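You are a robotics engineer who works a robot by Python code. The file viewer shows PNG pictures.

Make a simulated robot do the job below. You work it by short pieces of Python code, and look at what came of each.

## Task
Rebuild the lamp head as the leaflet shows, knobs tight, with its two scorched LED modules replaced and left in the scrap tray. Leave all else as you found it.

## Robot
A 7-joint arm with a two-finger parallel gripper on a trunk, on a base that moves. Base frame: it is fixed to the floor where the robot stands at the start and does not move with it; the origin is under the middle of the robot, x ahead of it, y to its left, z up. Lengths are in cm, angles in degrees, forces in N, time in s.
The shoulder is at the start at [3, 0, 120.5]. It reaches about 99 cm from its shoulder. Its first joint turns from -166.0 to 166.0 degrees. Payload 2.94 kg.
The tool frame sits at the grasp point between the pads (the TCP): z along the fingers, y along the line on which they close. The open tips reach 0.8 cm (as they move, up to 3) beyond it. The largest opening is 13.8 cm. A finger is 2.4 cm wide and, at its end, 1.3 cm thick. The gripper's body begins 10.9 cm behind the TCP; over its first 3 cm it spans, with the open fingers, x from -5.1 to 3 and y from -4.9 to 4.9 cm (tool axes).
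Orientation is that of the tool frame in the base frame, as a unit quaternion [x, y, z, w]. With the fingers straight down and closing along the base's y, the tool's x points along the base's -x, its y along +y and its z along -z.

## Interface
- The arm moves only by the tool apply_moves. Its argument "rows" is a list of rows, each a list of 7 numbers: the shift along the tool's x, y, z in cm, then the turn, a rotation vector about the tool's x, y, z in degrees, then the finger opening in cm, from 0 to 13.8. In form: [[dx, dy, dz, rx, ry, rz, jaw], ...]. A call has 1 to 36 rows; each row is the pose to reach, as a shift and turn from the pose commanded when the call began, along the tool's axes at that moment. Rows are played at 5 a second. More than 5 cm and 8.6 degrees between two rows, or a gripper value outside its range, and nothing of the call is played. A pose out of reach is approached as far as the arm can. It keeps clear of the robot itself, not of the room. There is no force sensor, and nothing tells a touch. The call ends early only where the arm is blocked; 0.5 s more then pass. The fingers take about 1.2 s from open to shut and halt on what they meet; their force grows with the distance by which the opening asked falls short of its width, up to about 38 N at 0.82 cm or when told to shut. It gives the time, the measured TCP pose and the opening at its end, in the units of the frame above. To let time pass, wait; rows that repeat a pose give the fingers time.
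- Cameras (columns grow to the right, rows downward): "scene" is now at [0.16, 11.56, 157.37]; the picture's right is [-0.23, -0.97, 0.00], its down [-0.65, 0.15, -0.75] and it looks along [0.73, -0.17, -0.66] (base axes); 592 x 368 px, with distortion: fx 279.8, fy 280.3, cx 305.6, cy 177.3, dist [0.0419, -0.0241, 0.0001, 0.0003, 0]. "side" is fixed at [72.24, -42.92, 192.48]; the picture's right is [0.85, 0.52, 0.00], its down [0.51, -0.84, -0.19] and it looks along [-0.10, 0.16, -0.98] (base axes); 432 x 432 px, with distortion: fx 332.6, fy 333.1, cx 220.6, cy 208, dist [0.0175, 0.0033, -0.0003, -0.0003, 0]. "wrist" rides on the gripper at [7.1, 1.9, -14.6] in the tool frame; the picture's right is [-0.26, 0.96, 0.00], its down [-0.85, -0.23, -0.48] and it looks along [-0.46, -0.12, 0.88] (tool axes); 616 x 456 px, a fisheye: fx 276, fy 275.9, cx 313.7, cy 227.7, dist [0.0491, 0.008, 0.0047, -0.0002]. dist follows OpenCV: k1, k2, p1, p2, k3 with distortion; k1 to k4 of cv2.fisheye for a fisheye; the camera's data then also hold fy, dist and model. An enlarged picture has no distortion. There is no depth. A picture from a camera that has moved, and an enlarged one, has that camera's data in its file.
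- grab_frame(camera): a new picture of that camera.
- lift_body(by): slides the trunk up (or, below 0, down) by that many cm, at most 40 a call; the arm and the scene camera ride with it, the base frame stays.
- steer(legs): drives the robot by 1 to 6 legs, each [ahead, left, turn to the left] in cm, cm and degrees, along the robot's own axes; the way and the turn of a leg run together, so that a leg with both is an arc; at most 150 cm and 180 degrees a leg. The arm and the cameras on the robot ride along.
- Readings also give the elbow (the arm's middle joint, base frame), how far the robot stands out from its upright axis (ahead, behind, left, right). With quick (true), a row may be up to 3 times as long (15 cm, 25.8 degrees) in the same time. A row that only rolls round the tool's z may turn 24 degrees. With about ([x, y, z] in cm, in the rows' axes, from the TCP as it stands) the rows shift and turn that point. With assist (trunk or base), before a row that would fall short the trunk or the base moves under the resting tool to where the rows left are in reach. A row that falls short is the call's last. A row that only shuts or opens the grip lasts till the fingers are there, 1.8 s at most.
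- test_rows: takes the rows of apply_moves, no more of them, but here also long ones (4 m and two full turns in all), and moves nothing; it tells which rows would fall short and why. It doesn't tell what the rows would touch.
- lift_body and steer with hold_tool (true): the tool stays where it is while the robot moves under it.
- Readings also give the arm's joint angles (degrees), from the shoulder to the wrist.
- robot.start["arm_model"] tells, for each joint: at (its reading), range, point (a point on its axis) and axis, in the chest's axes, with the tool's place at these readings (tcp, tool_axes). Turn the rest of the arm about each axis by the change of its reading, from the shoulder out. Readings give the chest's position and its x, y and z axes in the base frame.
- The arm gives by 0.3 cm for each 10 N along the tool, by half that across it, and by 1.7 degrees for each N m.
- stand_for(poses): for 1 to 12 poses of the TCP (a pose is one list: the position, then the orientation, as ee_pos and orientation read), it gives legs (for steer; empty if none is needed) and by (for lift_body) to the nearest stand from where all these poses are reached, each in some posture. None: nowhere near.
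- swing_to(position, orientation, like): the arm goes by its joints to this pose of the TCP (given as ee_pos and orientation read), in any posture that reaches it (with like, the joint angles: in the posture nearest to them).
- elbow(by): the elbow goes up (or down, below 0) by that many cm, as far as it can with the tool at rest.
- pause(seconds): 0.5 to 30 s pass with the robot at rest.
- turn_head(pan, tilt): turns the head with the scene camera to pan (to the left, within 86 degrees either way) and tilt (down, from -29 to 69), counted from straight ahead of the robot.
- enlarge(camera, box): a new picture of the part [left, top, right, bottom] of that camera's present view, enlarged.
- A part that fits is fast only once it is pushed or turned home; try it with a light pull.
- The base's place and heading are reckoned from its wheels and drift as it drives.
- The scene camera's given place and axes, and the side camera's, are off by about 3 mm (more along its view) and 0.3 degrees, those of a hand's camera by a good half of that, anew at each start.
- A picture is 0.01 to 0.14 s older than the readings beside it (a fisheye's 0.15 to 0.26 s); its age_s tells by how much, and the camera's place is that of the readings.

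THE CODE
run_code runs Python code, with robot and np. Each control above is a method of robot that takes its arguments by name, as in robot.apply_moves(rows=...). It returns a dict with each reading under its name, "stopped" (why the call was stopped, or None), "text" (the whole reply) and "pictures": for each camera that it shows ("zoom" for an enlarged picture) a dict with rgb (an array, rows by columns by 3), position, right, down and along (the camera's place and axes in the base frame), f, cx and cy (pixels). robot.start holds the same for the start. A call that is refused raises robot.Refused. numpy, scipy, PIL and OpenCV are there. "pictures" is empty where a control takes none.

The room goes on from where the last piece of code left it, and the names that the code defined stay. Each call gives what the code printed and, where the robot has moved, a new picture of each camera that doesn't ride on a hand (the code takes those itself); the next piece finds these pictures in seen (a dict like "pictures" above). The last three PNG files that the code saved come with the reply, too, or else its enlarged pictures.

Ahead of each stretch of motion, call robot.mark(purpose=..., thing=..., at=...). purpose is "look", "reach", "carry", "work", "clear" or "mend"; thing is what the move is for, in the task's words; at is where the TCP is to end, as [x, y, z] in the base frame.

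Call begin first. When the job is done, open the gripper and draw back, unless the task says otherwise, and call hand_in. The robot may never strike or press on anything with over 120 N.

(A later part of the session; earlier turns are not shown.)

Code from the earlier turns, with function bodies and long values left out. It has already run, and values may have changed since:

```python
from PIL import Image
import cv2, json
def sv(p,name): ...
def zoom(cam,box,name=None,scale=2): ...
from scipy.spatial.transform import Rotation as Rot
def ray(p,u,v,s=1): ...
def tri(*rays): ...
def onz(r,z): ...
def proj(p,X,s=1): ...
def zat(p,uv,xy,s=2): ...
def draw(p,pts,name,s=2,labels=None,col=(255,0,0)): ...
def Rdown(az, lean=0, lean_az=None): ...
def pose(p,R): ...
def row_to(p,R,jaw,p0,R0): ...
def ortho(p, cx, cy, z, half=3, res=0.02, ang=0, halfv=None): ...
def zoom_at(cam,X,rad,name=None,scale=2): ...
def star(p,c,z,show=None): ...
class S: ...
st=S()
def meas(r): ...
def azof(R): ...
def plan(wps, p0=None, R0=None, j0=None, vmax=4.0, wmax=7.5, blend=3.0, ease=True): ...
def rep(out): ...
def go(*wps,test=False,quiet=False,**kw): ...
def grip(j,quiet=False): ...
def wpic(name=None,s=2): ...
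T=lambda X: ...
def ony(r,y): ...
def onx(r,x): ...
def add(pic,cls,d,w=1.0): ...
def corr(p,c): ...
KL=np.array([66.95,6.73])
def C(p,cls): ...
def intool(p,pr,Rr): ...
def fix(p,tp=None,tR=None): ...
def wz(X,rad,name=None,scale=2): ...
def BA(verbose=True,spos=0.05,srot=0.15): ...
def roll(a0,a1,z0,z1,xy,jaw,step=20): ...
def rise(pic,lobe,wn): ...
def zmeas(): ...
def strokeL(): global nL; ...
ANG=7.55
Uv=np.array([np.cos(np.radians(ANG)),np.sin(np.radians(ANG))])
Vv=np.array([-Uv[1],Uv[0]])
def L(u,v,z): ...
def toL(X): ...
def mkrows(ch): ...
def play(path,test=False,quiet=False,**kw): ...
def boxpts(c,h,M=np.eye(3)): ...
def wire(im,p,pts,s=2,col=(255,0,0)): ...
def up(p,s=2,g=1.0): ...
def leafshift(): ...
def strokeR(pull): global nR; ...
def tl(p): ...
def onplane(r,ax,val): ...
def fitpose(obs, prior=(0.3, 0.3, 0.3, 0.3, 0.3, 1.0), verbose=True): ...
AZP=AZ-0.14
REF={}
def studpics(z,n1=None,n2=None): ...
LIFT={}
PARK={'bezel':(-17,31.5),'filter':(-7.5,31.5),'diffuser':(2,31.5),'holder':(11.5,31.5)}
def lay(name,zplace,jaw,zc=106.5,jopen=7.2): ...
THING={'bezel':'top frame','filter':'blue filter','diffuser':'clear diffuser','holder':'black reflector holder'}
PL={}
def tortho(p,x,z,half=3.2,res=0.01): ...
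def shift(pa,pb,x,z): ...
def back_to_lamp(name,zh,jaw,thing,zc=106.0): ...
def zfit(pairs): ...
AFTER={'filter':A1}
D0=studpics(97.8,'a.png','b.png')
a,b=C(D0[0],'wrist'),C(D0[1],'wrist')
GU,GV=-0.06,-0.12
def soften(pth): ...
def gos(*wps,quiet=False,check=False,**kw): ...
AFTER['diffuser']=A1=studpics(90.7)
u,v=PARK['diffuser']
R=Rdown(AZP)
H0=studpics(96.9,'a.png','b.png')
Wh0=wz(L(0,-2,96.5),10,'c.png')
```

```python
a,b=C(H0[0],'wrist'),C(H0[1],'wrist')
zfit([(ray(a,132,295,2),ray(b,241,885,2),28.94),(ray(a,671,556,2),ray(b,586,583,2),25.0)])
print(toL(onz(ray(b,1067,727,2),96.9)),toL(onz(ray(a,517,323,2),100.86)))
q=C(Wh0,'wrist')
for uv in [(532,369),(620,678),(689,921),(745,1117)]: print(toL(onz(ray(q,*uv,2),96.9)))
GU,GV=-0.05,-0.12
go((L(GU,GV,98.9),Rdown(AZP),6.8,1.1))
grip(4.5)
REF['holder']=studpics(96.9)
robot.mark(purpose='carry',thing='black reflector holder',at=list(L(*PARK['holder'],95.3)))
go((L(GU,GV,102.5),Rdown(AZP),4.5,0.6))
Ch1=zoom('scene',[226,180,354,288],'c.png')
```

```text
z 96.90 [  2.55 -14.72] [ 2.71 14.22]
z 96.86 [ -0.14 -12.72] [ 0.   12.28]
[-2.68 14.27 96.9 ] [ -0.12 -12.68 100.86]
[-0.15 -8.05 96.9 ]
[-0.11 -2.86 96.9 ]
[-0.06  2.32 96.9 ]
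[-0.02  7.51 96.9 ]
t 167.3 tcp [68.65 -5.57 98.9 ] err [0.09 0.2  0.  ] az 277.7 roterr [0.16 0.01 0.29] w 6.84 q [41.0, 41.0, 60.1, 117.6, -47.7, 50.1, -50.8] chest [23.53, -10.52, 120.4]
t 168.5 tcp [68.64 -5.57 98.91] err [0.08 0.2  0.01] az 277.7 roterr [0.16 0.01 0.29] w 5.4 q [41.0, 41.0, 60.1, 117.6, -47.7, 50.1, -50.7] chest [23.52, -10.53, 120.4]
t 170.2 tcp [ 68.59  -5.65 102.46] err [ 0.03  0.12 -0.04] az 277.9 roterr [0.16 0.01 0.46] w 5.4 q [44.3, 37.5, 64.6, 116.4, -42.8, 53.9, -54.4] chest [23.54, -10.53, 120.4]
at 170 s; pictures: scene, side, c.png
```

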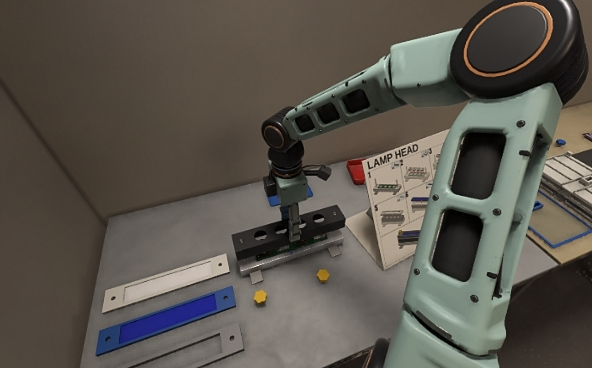

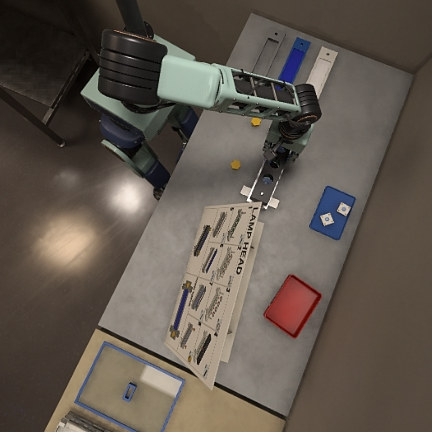

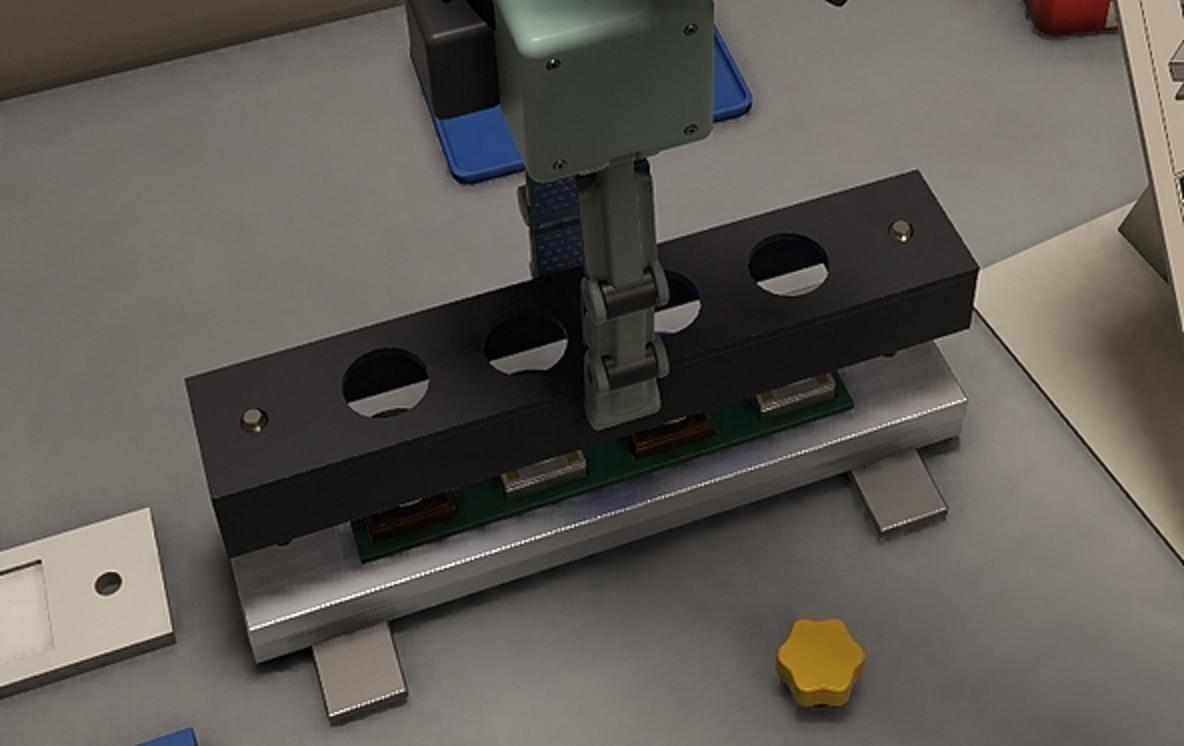

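```python
cb=C(Ch1,'scene'); xy=L(-2.7,14.47,0)[:2]
zt,zb=zat(cb,(214,497),xy)[2],zat(cb,(230,558),xy)[2]; HH=zt-zb; print(zt,zb,HH)
assert 3.2<HH<4.2
ZHB=96.9-HH; zclear=98.9+(100.9-ZHB)+0.45; print(ZHB,zclear)
gos((L(GU,GV,zclear),Rdown(AZP),4.5,1.1))
LIFT['holder']=studpics(zclear-2,'a.png'); Ch2=zoom('scene',[226,170,354,288],'b.png')
```

```text
100.69631488044095 96.98678369307802 3.709531187362927
93.19046881263708 107.05953118736294
t 171.8 tcp [ 68.62  -5.66 106.94] err [ 0.06  0.11 -0.12] az 277.7 roterr [0.16 0.01 0.29] w 5.4 q [48.6, 34.2, 70.6, 114.0, -37.9, 59.4, -57.7] chest [23.54, -10.53, 120.39]
at 172 s; pictures: scene, side, a.png, b.png
```

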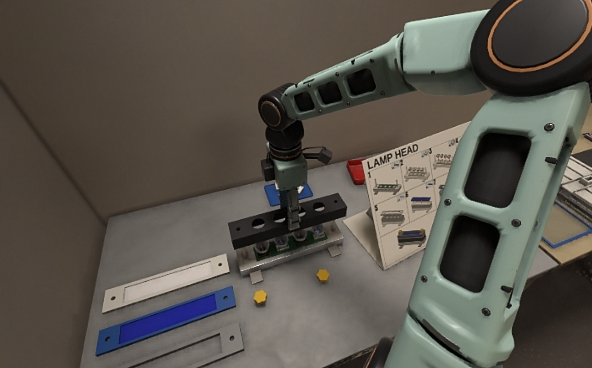

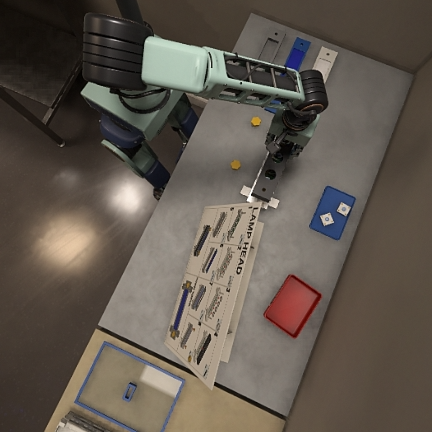

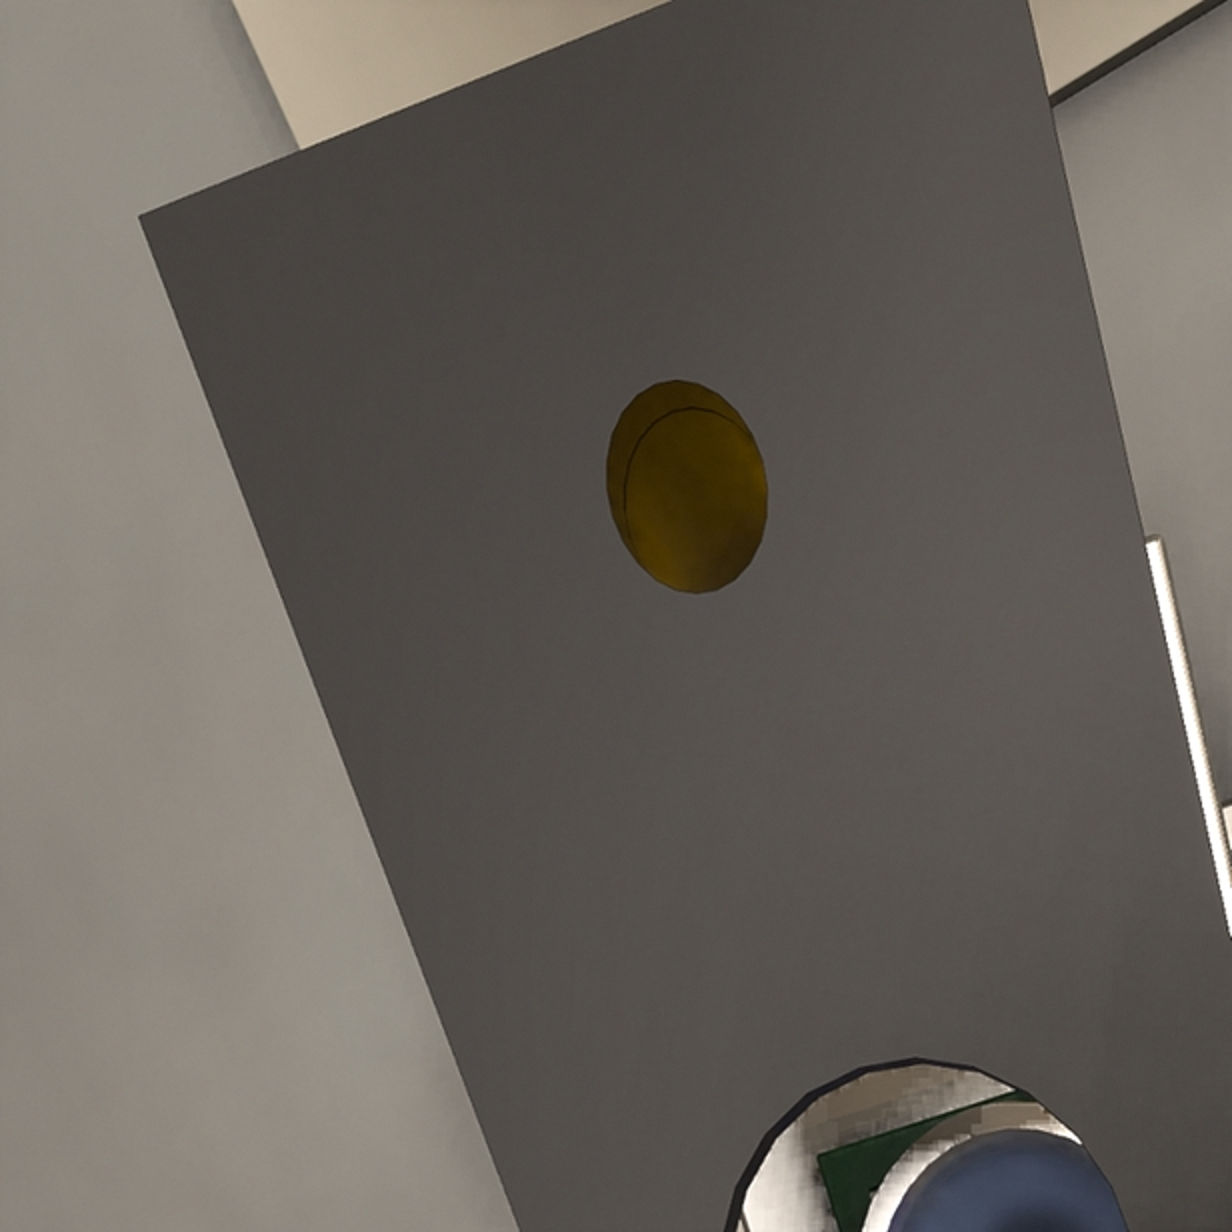

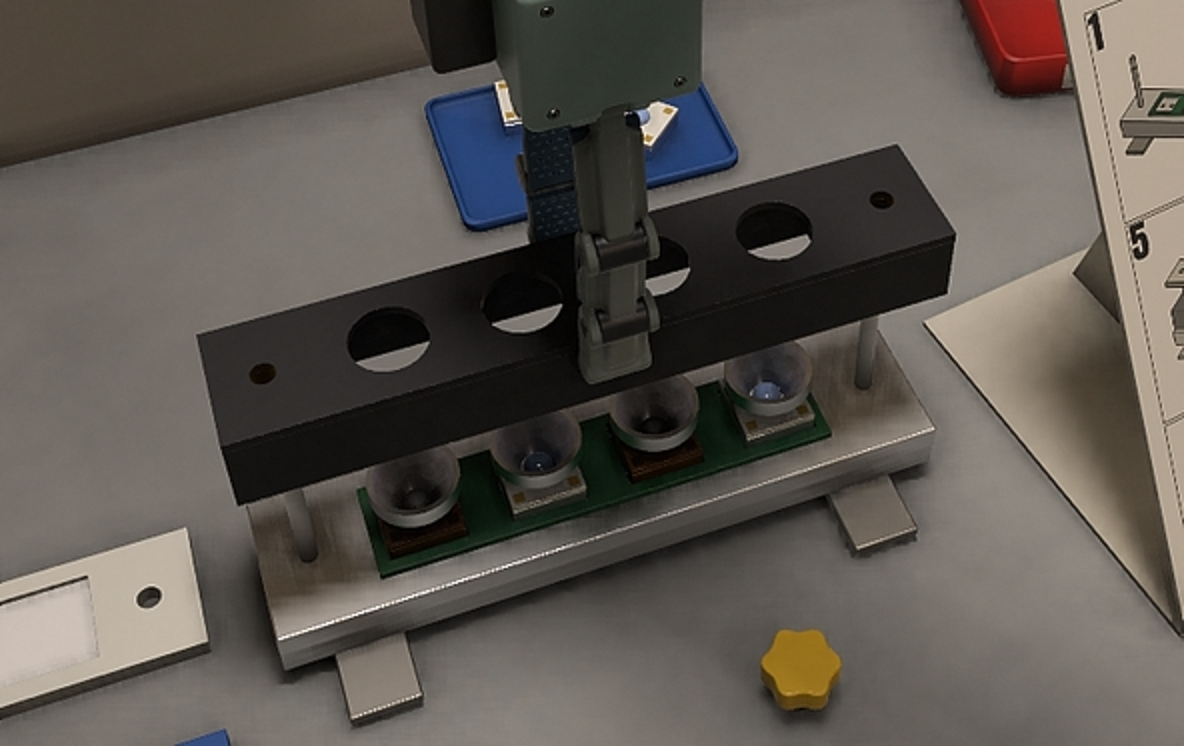

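```python
LIFTW={'holder':(wz(L(0,-11,92),8),wz(L(0,11,92),8),fix(wpic()))}
lay('holder',95.4,4.5,zc=108.8)
PL['holder']=studpics(93.4)
robot.mark(purpose='clear',thing='black reflector holder',at=list(L(*PARK['holder'],100)))
grip(7.0)
AFTER['holder']=A1=studpics(93.4)
print('settle',shift(PL['holder'][0],A1[0],12.5,2.0),shift(PL['holder'][1],A1[1],-12.5,2.0))
So1=zoom_at('side',L(0,5.2,95),7,'a.png'); So2=zoom_at('side',L(0,-5.2,95),7,'b.png')
Co1=zoom('scene',[226,196,354,288],'c.png')
```

```text
every row is in reach
t 175.7 tcp [75.97 27.26 95.33] err [ 0.11  0.16 -0.07] az 277.7 roterr [0.16 0.01 0.29] w 5.4 q [-11.5, 64.1, 50.3, 70.0, -48.9, 66.9, -34.3] chest [23.55, -10.52, 120.36]
t 176.3 tcp [75.97 27.28 95.35] err [ 0.11  0.18 -0.05] az 277.7 roterr [0.16 0.01 0.29] w 6.97 q [-11.5, 64.2, 50.3, 69.9, -48.9, 66.9, -34.3] chest [23.53, -10.53, 120.36]
settle [0.01 0.02 1.  ] [ 0.01 -1.42  0.81]
at 176 s; pictures: scene, side, a.png, b.png, c.png
```

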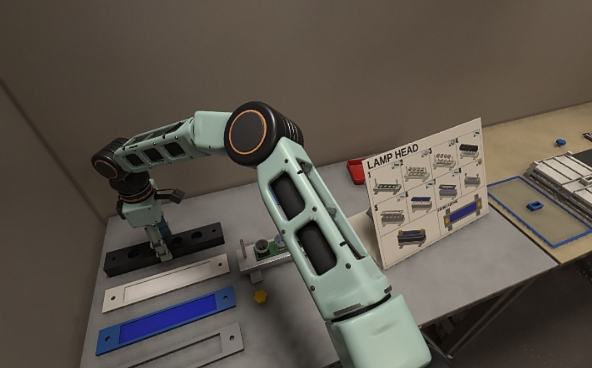

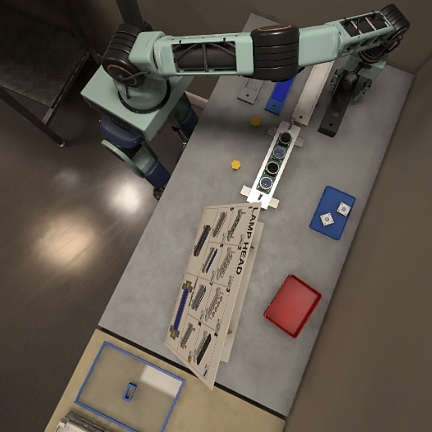

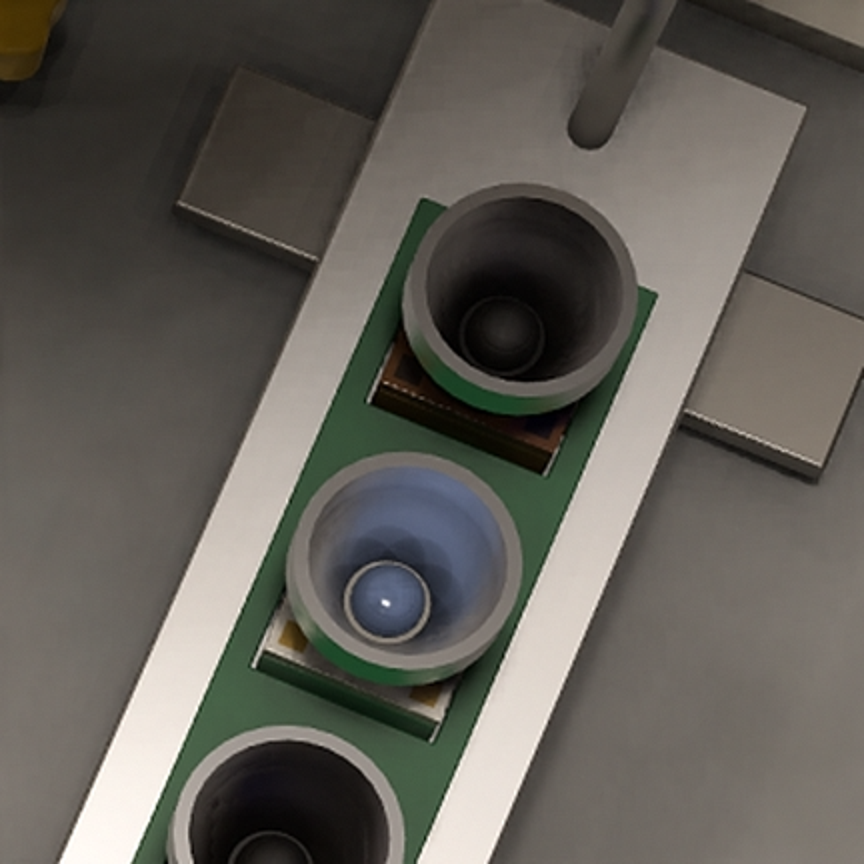

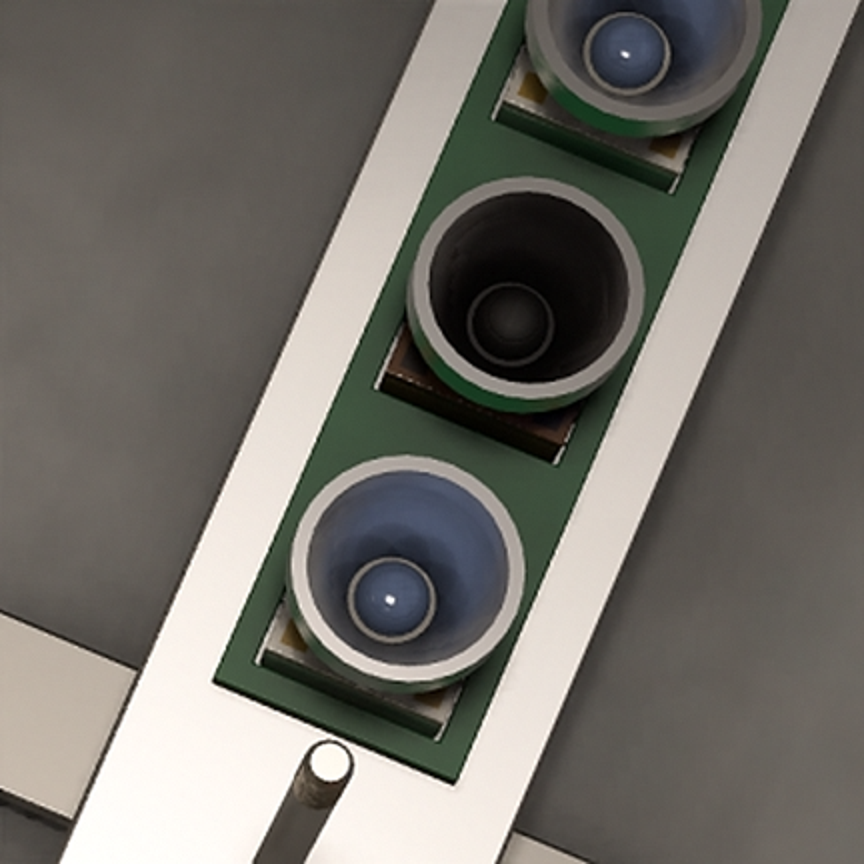

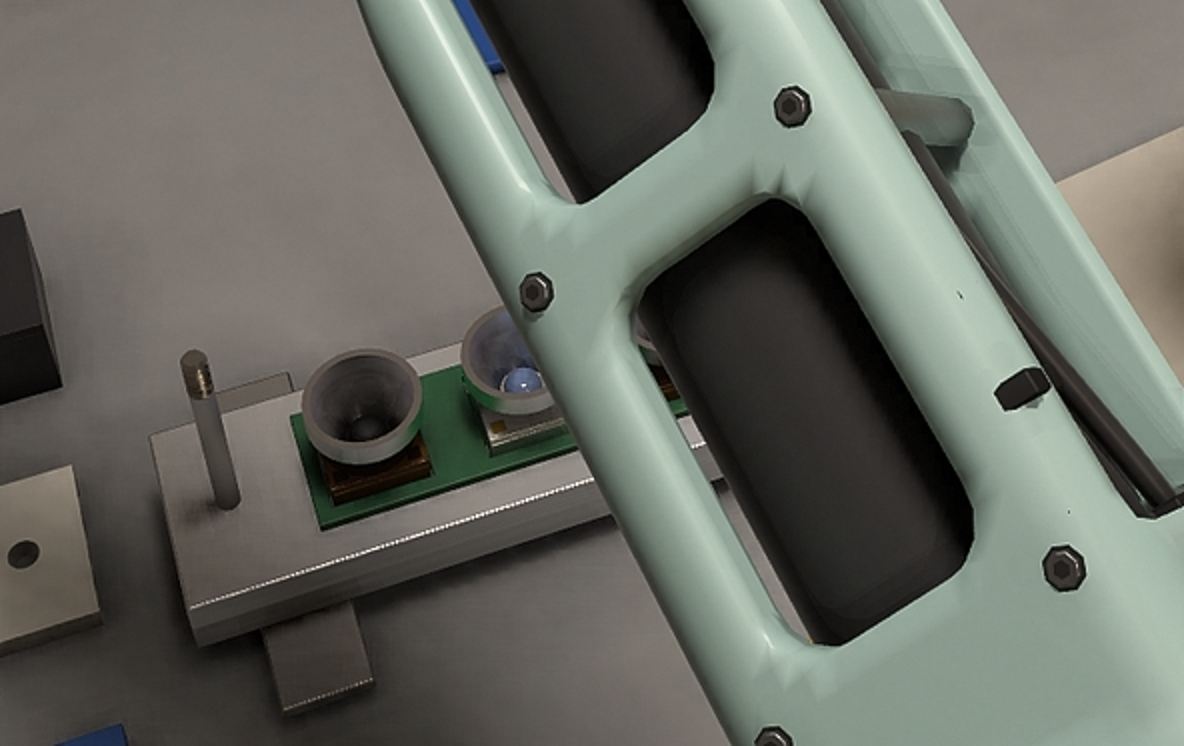

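```python
Co2=zoom_at('scene',L(0,7.8,95),4.5,'a.png')
s1=C(So1,'side'); c2=C(Co2,'scene')
Image.fromarray(up(Co2,2,1.9)).save('a.png')
Wo1=wz(L(0,7.8,95),5,'b.png')
```

```text
Traceback (most recent call last):
  File "code56", line 5, in <module>
    Wo1=wz(L(0,7.8,95),5,'b.png')
  File "code21", line 9, in wz
    def wz(X,rad,name=None,scale=2): return fix(zoom_at('wrist',X,rad,name,scale))
                                                ~~~~~~~^^^^^^^^^^^^^^^^^^^^^^^^^^
  File "code13", line 18, in zoom_at
    return zoom(cam,box,name,scale)
  File "code3", line 4, in zoom
    r=robot.enlarge(camera=cam,box=[int(b) for b in box]); p=r['pictures']['zoom']
Refused: -138 is not a number from 0 to 456
at 176 s; pictures: a.png
```

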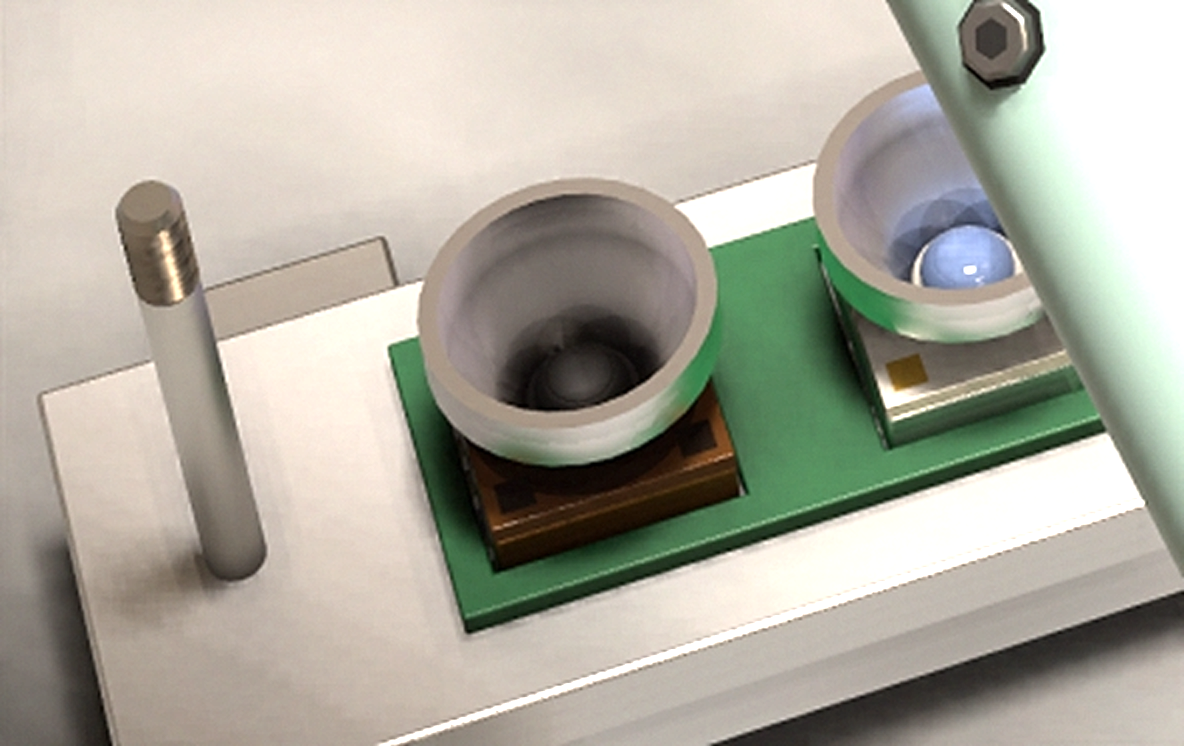

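```python
s1=C(So1,'side'); s2=C(So2,'side'); c2=C(Co2,'scene')
def t2(a,b): X,e=tri(a,b); return toL(X),e
print('rim1 centre',*t2(ray(s1,520,290,2),ray(c2,568,302,2)))
print('pcb FL',*t2(ray(s1,658,292,2),ray(c2,388,346,2)),'pcb NL',*t2(ray(s1,421,197,2),ray(c2,464,616,2)))
print('base FL',*t2(ray(s1,807,107,2),ray(c2,38,394,2)))
print('module1 NR top',*t2(ray(s1,382,381,2),ray(c2,735,453,2)),'pocket NR',*t2(ray(s1,366,402,2),ray(c2,747,494,2)))
print('stud top',toL(zat(c2,(151,202),KL)))
zr=toL(tri(ray(s1,520,290,2),ray(c2,568,302,2))[0])[2]
print('rim dia',np.linalg.norm(onz(ray(s1,403,290,2),zr)-onz(ray(s1,637,290,2),zr)))
for q,uv in ((s1,(520,290)),(s1,(404,560)),(s2,(527,288)),(s2,(408,569))): print('rim',toL(onz(ray(q,*uv,2),zr)))
print('rim band bottom',toL(zat(c2,(590,425),L(-2.0,7.5,0)[:2])),toL(zat(c2,(592,462),L(-2.0,7.5,0)[:2])))
for uv in [(492,531),(497,565),(735,453),(739,494)]: print(uv,toL(onplane((lambda r:(toL(r[0]),np.array([r[1][:2]@Uv,r[1][:2]@Vv,r[1][2]])))(ray(c2,*uv,2)),0,-1.6)))
for q,uv in ((s1,(366,402)),(s1,(547,476)),(s1,(250,665)),(s1,(432,741)),(s2,(373,388)),(s2,(558,464)),(s2,(254,664)),(s2,(441,742)),(s2,(213,681)),(s2,(455,781))): print('pocket',toL(onz(ray(q,*uv,2),93.0)))
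```

```text
rim1 centre [-0.08  7.8  96.48] [0.03 0.03]
pcb FL [ 2.12 10.01 93.68] [0.01 0.01] pcb NL [-2.22  9.98 93.71] [0.02 0.02]
base FL [ 3.26 14.45 93.27] [0.03 0.03]
module1 NR top [-1.6   6.24 94.48] [0.01 0.01] pocket NR [-1.69  6.16 93.64] [0. 0.]
stud top [ -0.01  12.47 100.79]
rim dia 3.891129335617117
rim [-0.1   7.78 96.48]
rim [-0.09  2.61 96.48]
rim [-0.02 -2.58 96.48]
rim [ 0.01 -7.76 96.48]
rim band bottom [-1.95  8.01 96.52] [-1.94  8.06 95.73]
(492, 531) [-67.61  24.14  94.42]
(497, 565) [-67.61  24.16  93.66]
(735, 453) [-68.03  20.99  94.47]
(739, 494) [-68.02  21.01  93.55]
pocket [-1.7   6.44 93.  ]
pocket [ 1.64  6.45 93.  ]
pocket [-1.72  1.25 93.  ]
pocket [ 1.62  1.25 93.  ]
pocket [-1.67 -4.01 93.  ]
pocket [ 1.69 -3.98 93.  ]
pocket [-1.65 -9.26 93.  ]
pocket [ 1.72 -9.23 93.  ]
pocket [-2.16 -9.81 93.  ]
pocket [ 2.19 -9.76 93.  ]
at 176 s; pictures: none, as the robot has not moved
```

```python
R=Rdown(AZP); u,v=PARK['holder']
MV={1:7.8,2:2.6,3:-2.6,4:-7.8}
robot.mark(purpose='reach',thing='reflector on the first scorched module',at=list(L(-0.08,7.68,98.4)))
gos((L(u,v,100.5),R,7.0,2.5),(L(6,14,106),R,6),(L(-0.08,7.68,106),R,5.4),(L(-0.08,7.68,101),R,5.4,1.5),blend=3)
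M0=wz(L(0,7.8,95),4.5,'a.png'); M1=wz(L(0,0,95),5.5,'b.png')
```

```text
t 179.5 tcp [ 67.52   2.19 100.97] err [ 0.01  0.23 -0.03] az 277.5 roterr [ 0.18 -0.31  0.13] w 5.4 q [31.4, 38.7, 61.5, 116.1, -44.2, 52.0, -43.0] chest [23.52, -10.54, 120.41]
at 179 s; pictures: scene, side, a.png, b.png
```

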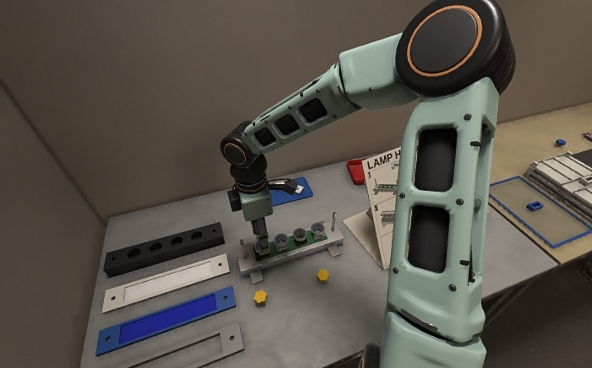

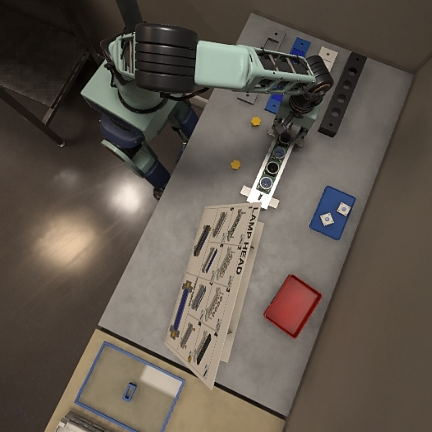

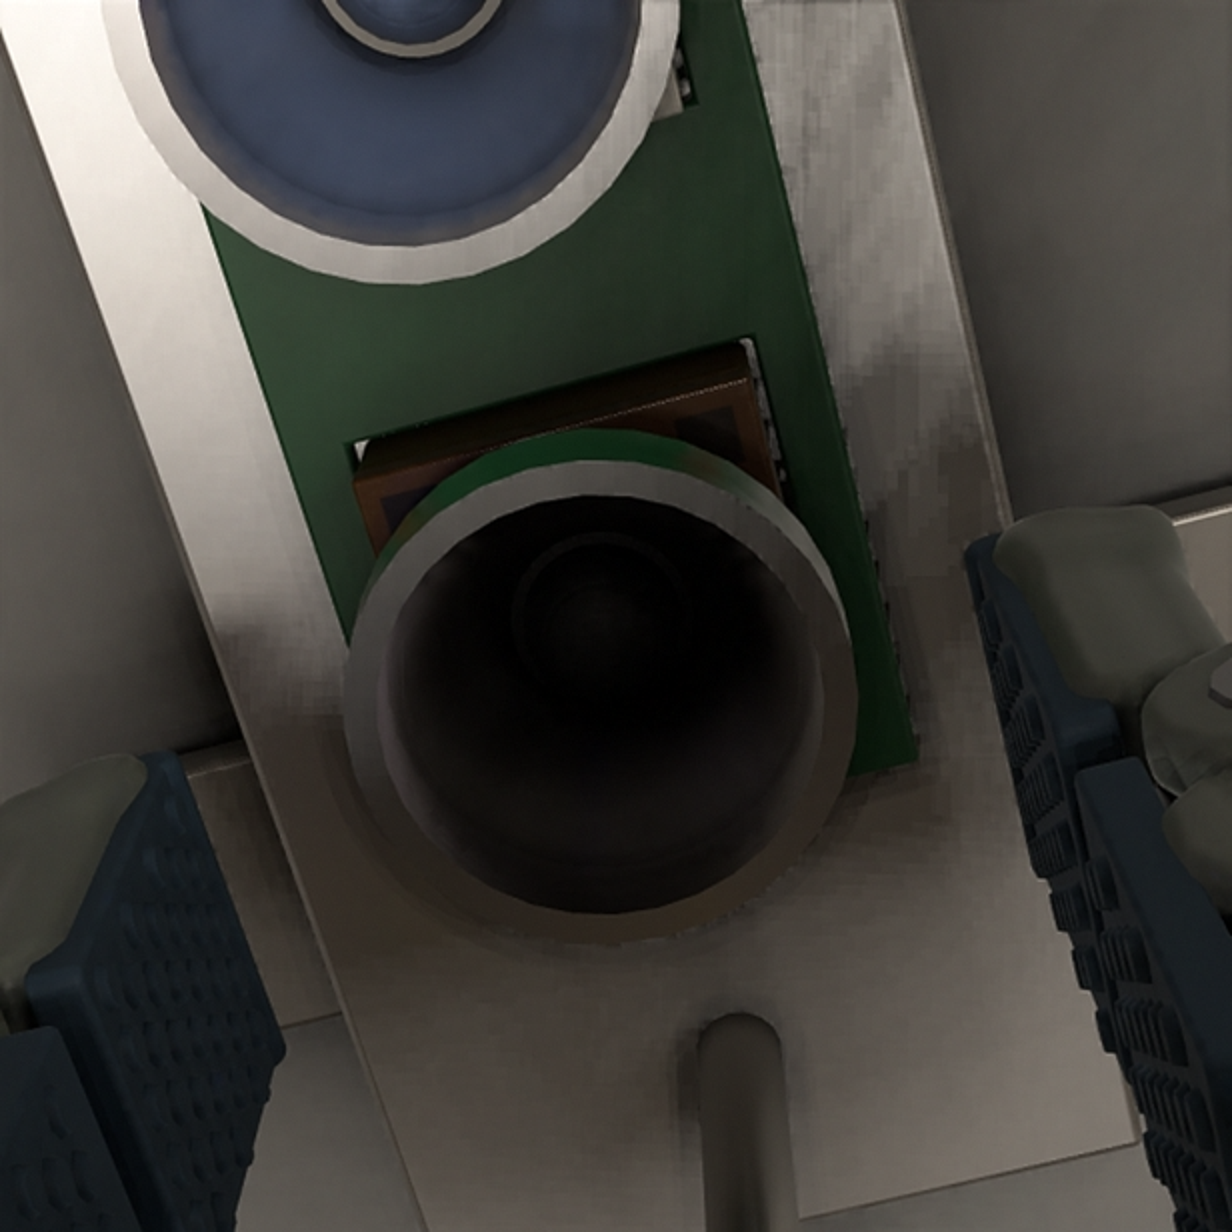

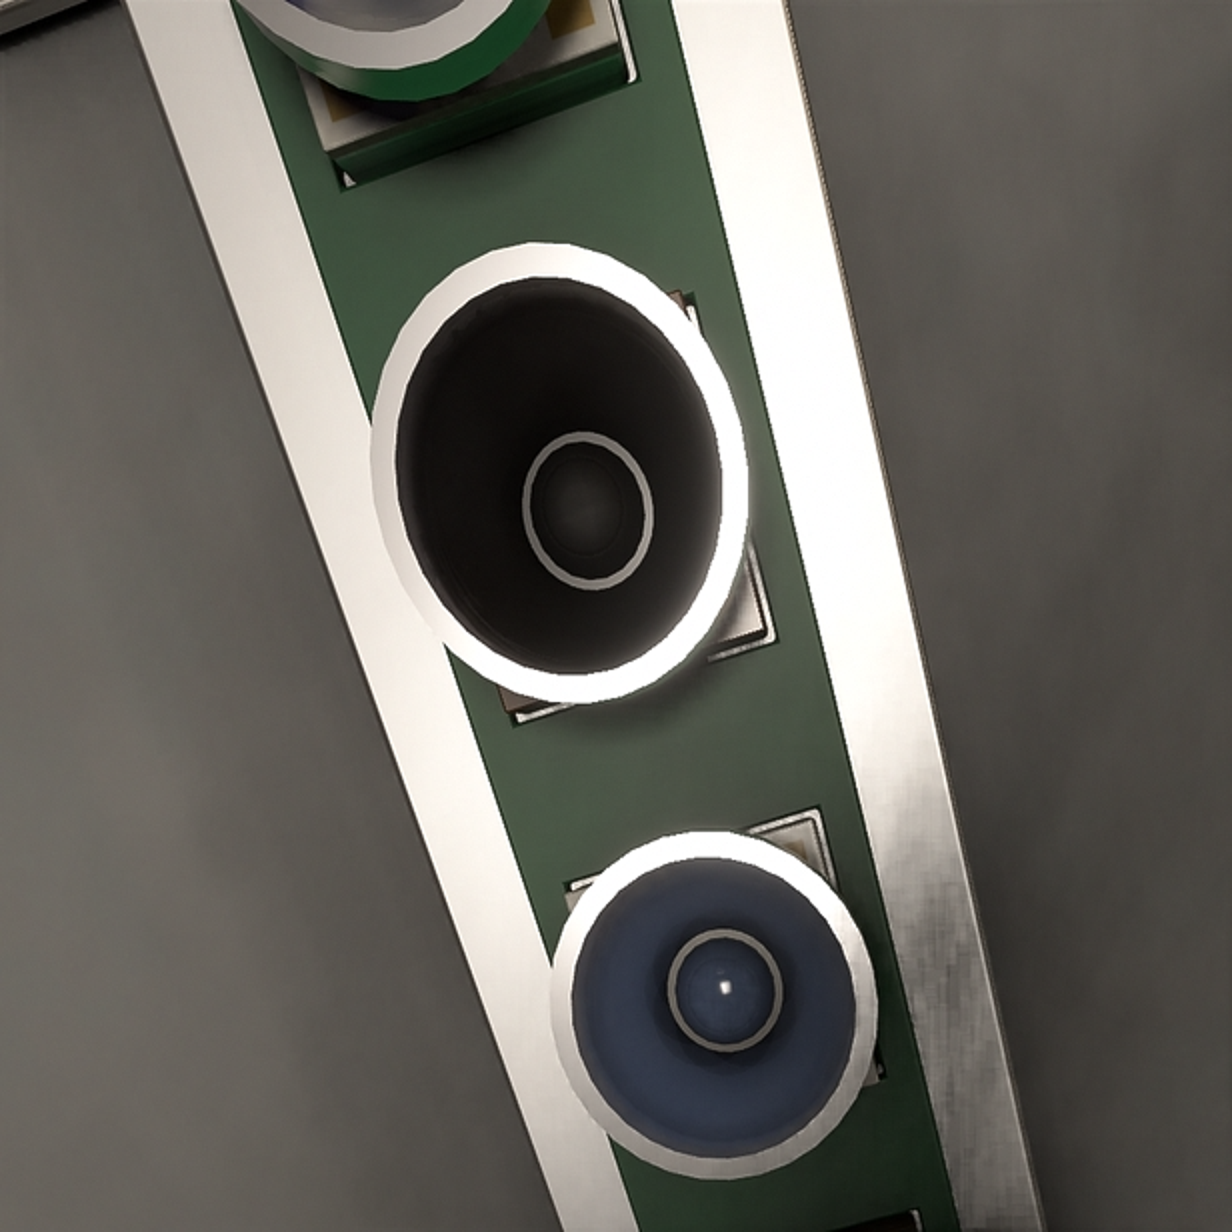

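```python
from scipy.ndimage import map_coordinates, gaussian_filter
from scipy.optimize import minimize
def lortho(q,u,v,z,half=3,res=0.01,halfv=None):
    c=L(u,v,z); return ortho(q,c[0],c[1],z,half,res,ANG,halfv)[0]
def circ(q,u,v,z,r,rng=0.4,show=None,half=2.8):
    im=lortho(q,u,v,z,half); g=np.log(gaussian_filter(im.astype(float).sum(2),1.5)+25); n=half/0.01-0.5
    th=np.linspace(0,2*np.pi,120,endpoint=False)
    def sc(x):
        f=lambda rr: map_coordinates(g,[n-(x[0]+rr*np.cos(th))/0.01,n-(x[1]+rr*np.sin(th))/0.01],order=1)
        return -np.minimum(np.abs(f(x[2]+0.02)-f(x[2]-0.02)),0.25).mean()
    best=min(((sc((a,b,rr)),a,b,rr) for a in np.arange(-rng,rng+.01,.04) for b in np.arange(-rng,rng+.01,.04) for rr in (r-0.05,r,r+0.05)))
    x=minimize(sc,best[1:],method='Nelder-Mead',options={'xatol':1e-3,'initial_simplex':np.array(best[1:])+np.vstack([np.zeros(3),np.eye(3)*0.02])}).x
    if show:
        o=np.clip(im*1.8,0,255).astype(np.uint8); cv2.circle(o,(int(round(n-x[1]/0.01)),int(round(n-x[0]/0.01))),int(round(x[2]/0.01)),(255,0,0),1); Image.fromarray(o).save(show)
    return np.array([u+x[0],v+x[1],x[2]])
q0,q1=C(M0,'wrist'),C(M1,'wrist')
print(circ(q0,0,7.7,96.48,1.95,show='a.png'),circ(q1,0,2.5,96.48,1.95),circ(q1,0,-2.7,96.48,1.95))
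for q,uv in ((q0,(343,443)),(q0,(756,335)),(q1,(511,727)),(q1,(777,643)),(q1,(694,290)),(q1,(342,191)),(q1,(639,82)),(q1,(563,883)),(q1,(820,806)),(q1,(886,1079)),(q0,(918,762))): print(uv,toL(onz(ray(q,*uv,2),93.65)))
for q,uv in ((q0,(354,482)),(q0,(748,380))): print('top',toL(onz(ray(q,*uv,2),94.45)))
```

```text
[-0.05  7.51  1.86] [-0.08  2.37  1.87] [-0.13 -2.75  1.89]
(343, 443) [ 1.59  5.82 93.65]
(756, 335) [-1.78  5.87 93.65]
(511, 727) [ 1.58 -1.09 93.65]
(777, 643) [-1.77 -1.07 93.65]
(694, 290) [-1.84 -4.46 93.65]
(342, 191) [ 1.52 -6.24 93.65]
(639, 82) [-1.81 -6.22 93.65]
(563, 883) [ 1.57  0.7  93.65]
(820, 806) [-1.8   0.73 93.65]
(886, 1079) [-1.76  4.09 93.65]
(918, 762) [-2.22  9.7  93.65]
top [ 1.47  5.94 94.45]
top [-1.65  5.99 94.45]
at 179 s; pictures: a.png
```

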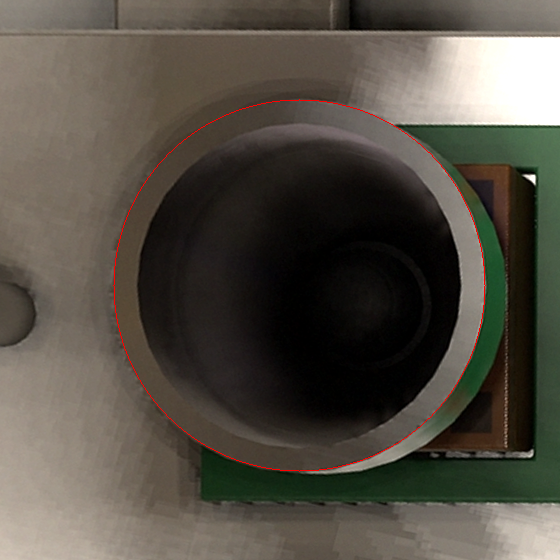

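```python
RP={1:(-0.04,7.6)}
go((L(*RP[1],98.3),R,4.9,1.0))
grip(3.35)
M2=wz(L(0,7.8,95),4.5,'a.png'); M2b=wz(L(0,0,95),5.5)
q=C(M2b,'wrist'); print(circ(q,0,2.4,96.4,1.9),circ(q,0,-2.8,96.4,1.9),circ(C(M2,'wrist'),0,7.6,96.4,1.9))
robot.mark(purpose='carry',thing='reflector of the first module',at=list(L(11,7.6,93.6)))
gos((L(*RP[1],99.6),R,3.35,0.5))
print(zmeas()-st.p[2])
M3=wz(L(0,7.8,95),4.5,'b.png'); Cm=zoom_at('scene',L(0,7.8,96),5,'c.png')
```

```text
t 180.5 tcp [67.51  2.02 98.28] err [-0.05  0.13 -0.02] az 277.5 roterr [ 0.18 -0.31  0.13] w 4.92 q [28.9, 41.1, 58.0, 116.6, -47.2, 49.2, -41.0] chest [23.53, -10.53, 120.41]
t 181.6 tcp [67.49  2.   98.29] err [-0.07  0.11 -0.01] az 277.5 roterr [ 0.18 -0.31  0.13] w 3.79 q [29.0, 41.0, 58.0, 116.7, -47.2, 49.1, -41.1] chest [23.53, -10.53, 120.41]
[-0.11  2.48  1.89] [-0.14 -2.71  1.9 ] [-0.03  7.36  1.89]
t 182.7 tcp [67.64  2.03 99.54] err [ 0.08  0.14 -0.06] az 277.5 roterr [ 0.18 -0.31  0.13] w 3.79 q [30.1, 39.8, 59.4, 116.5, -45.6, 50.3, -42.2] chest [23.52, -10.53, 120.41]
-0.14499999999999602
at 183 s; pictures: scene, side, a.png, b.png, c.png
```

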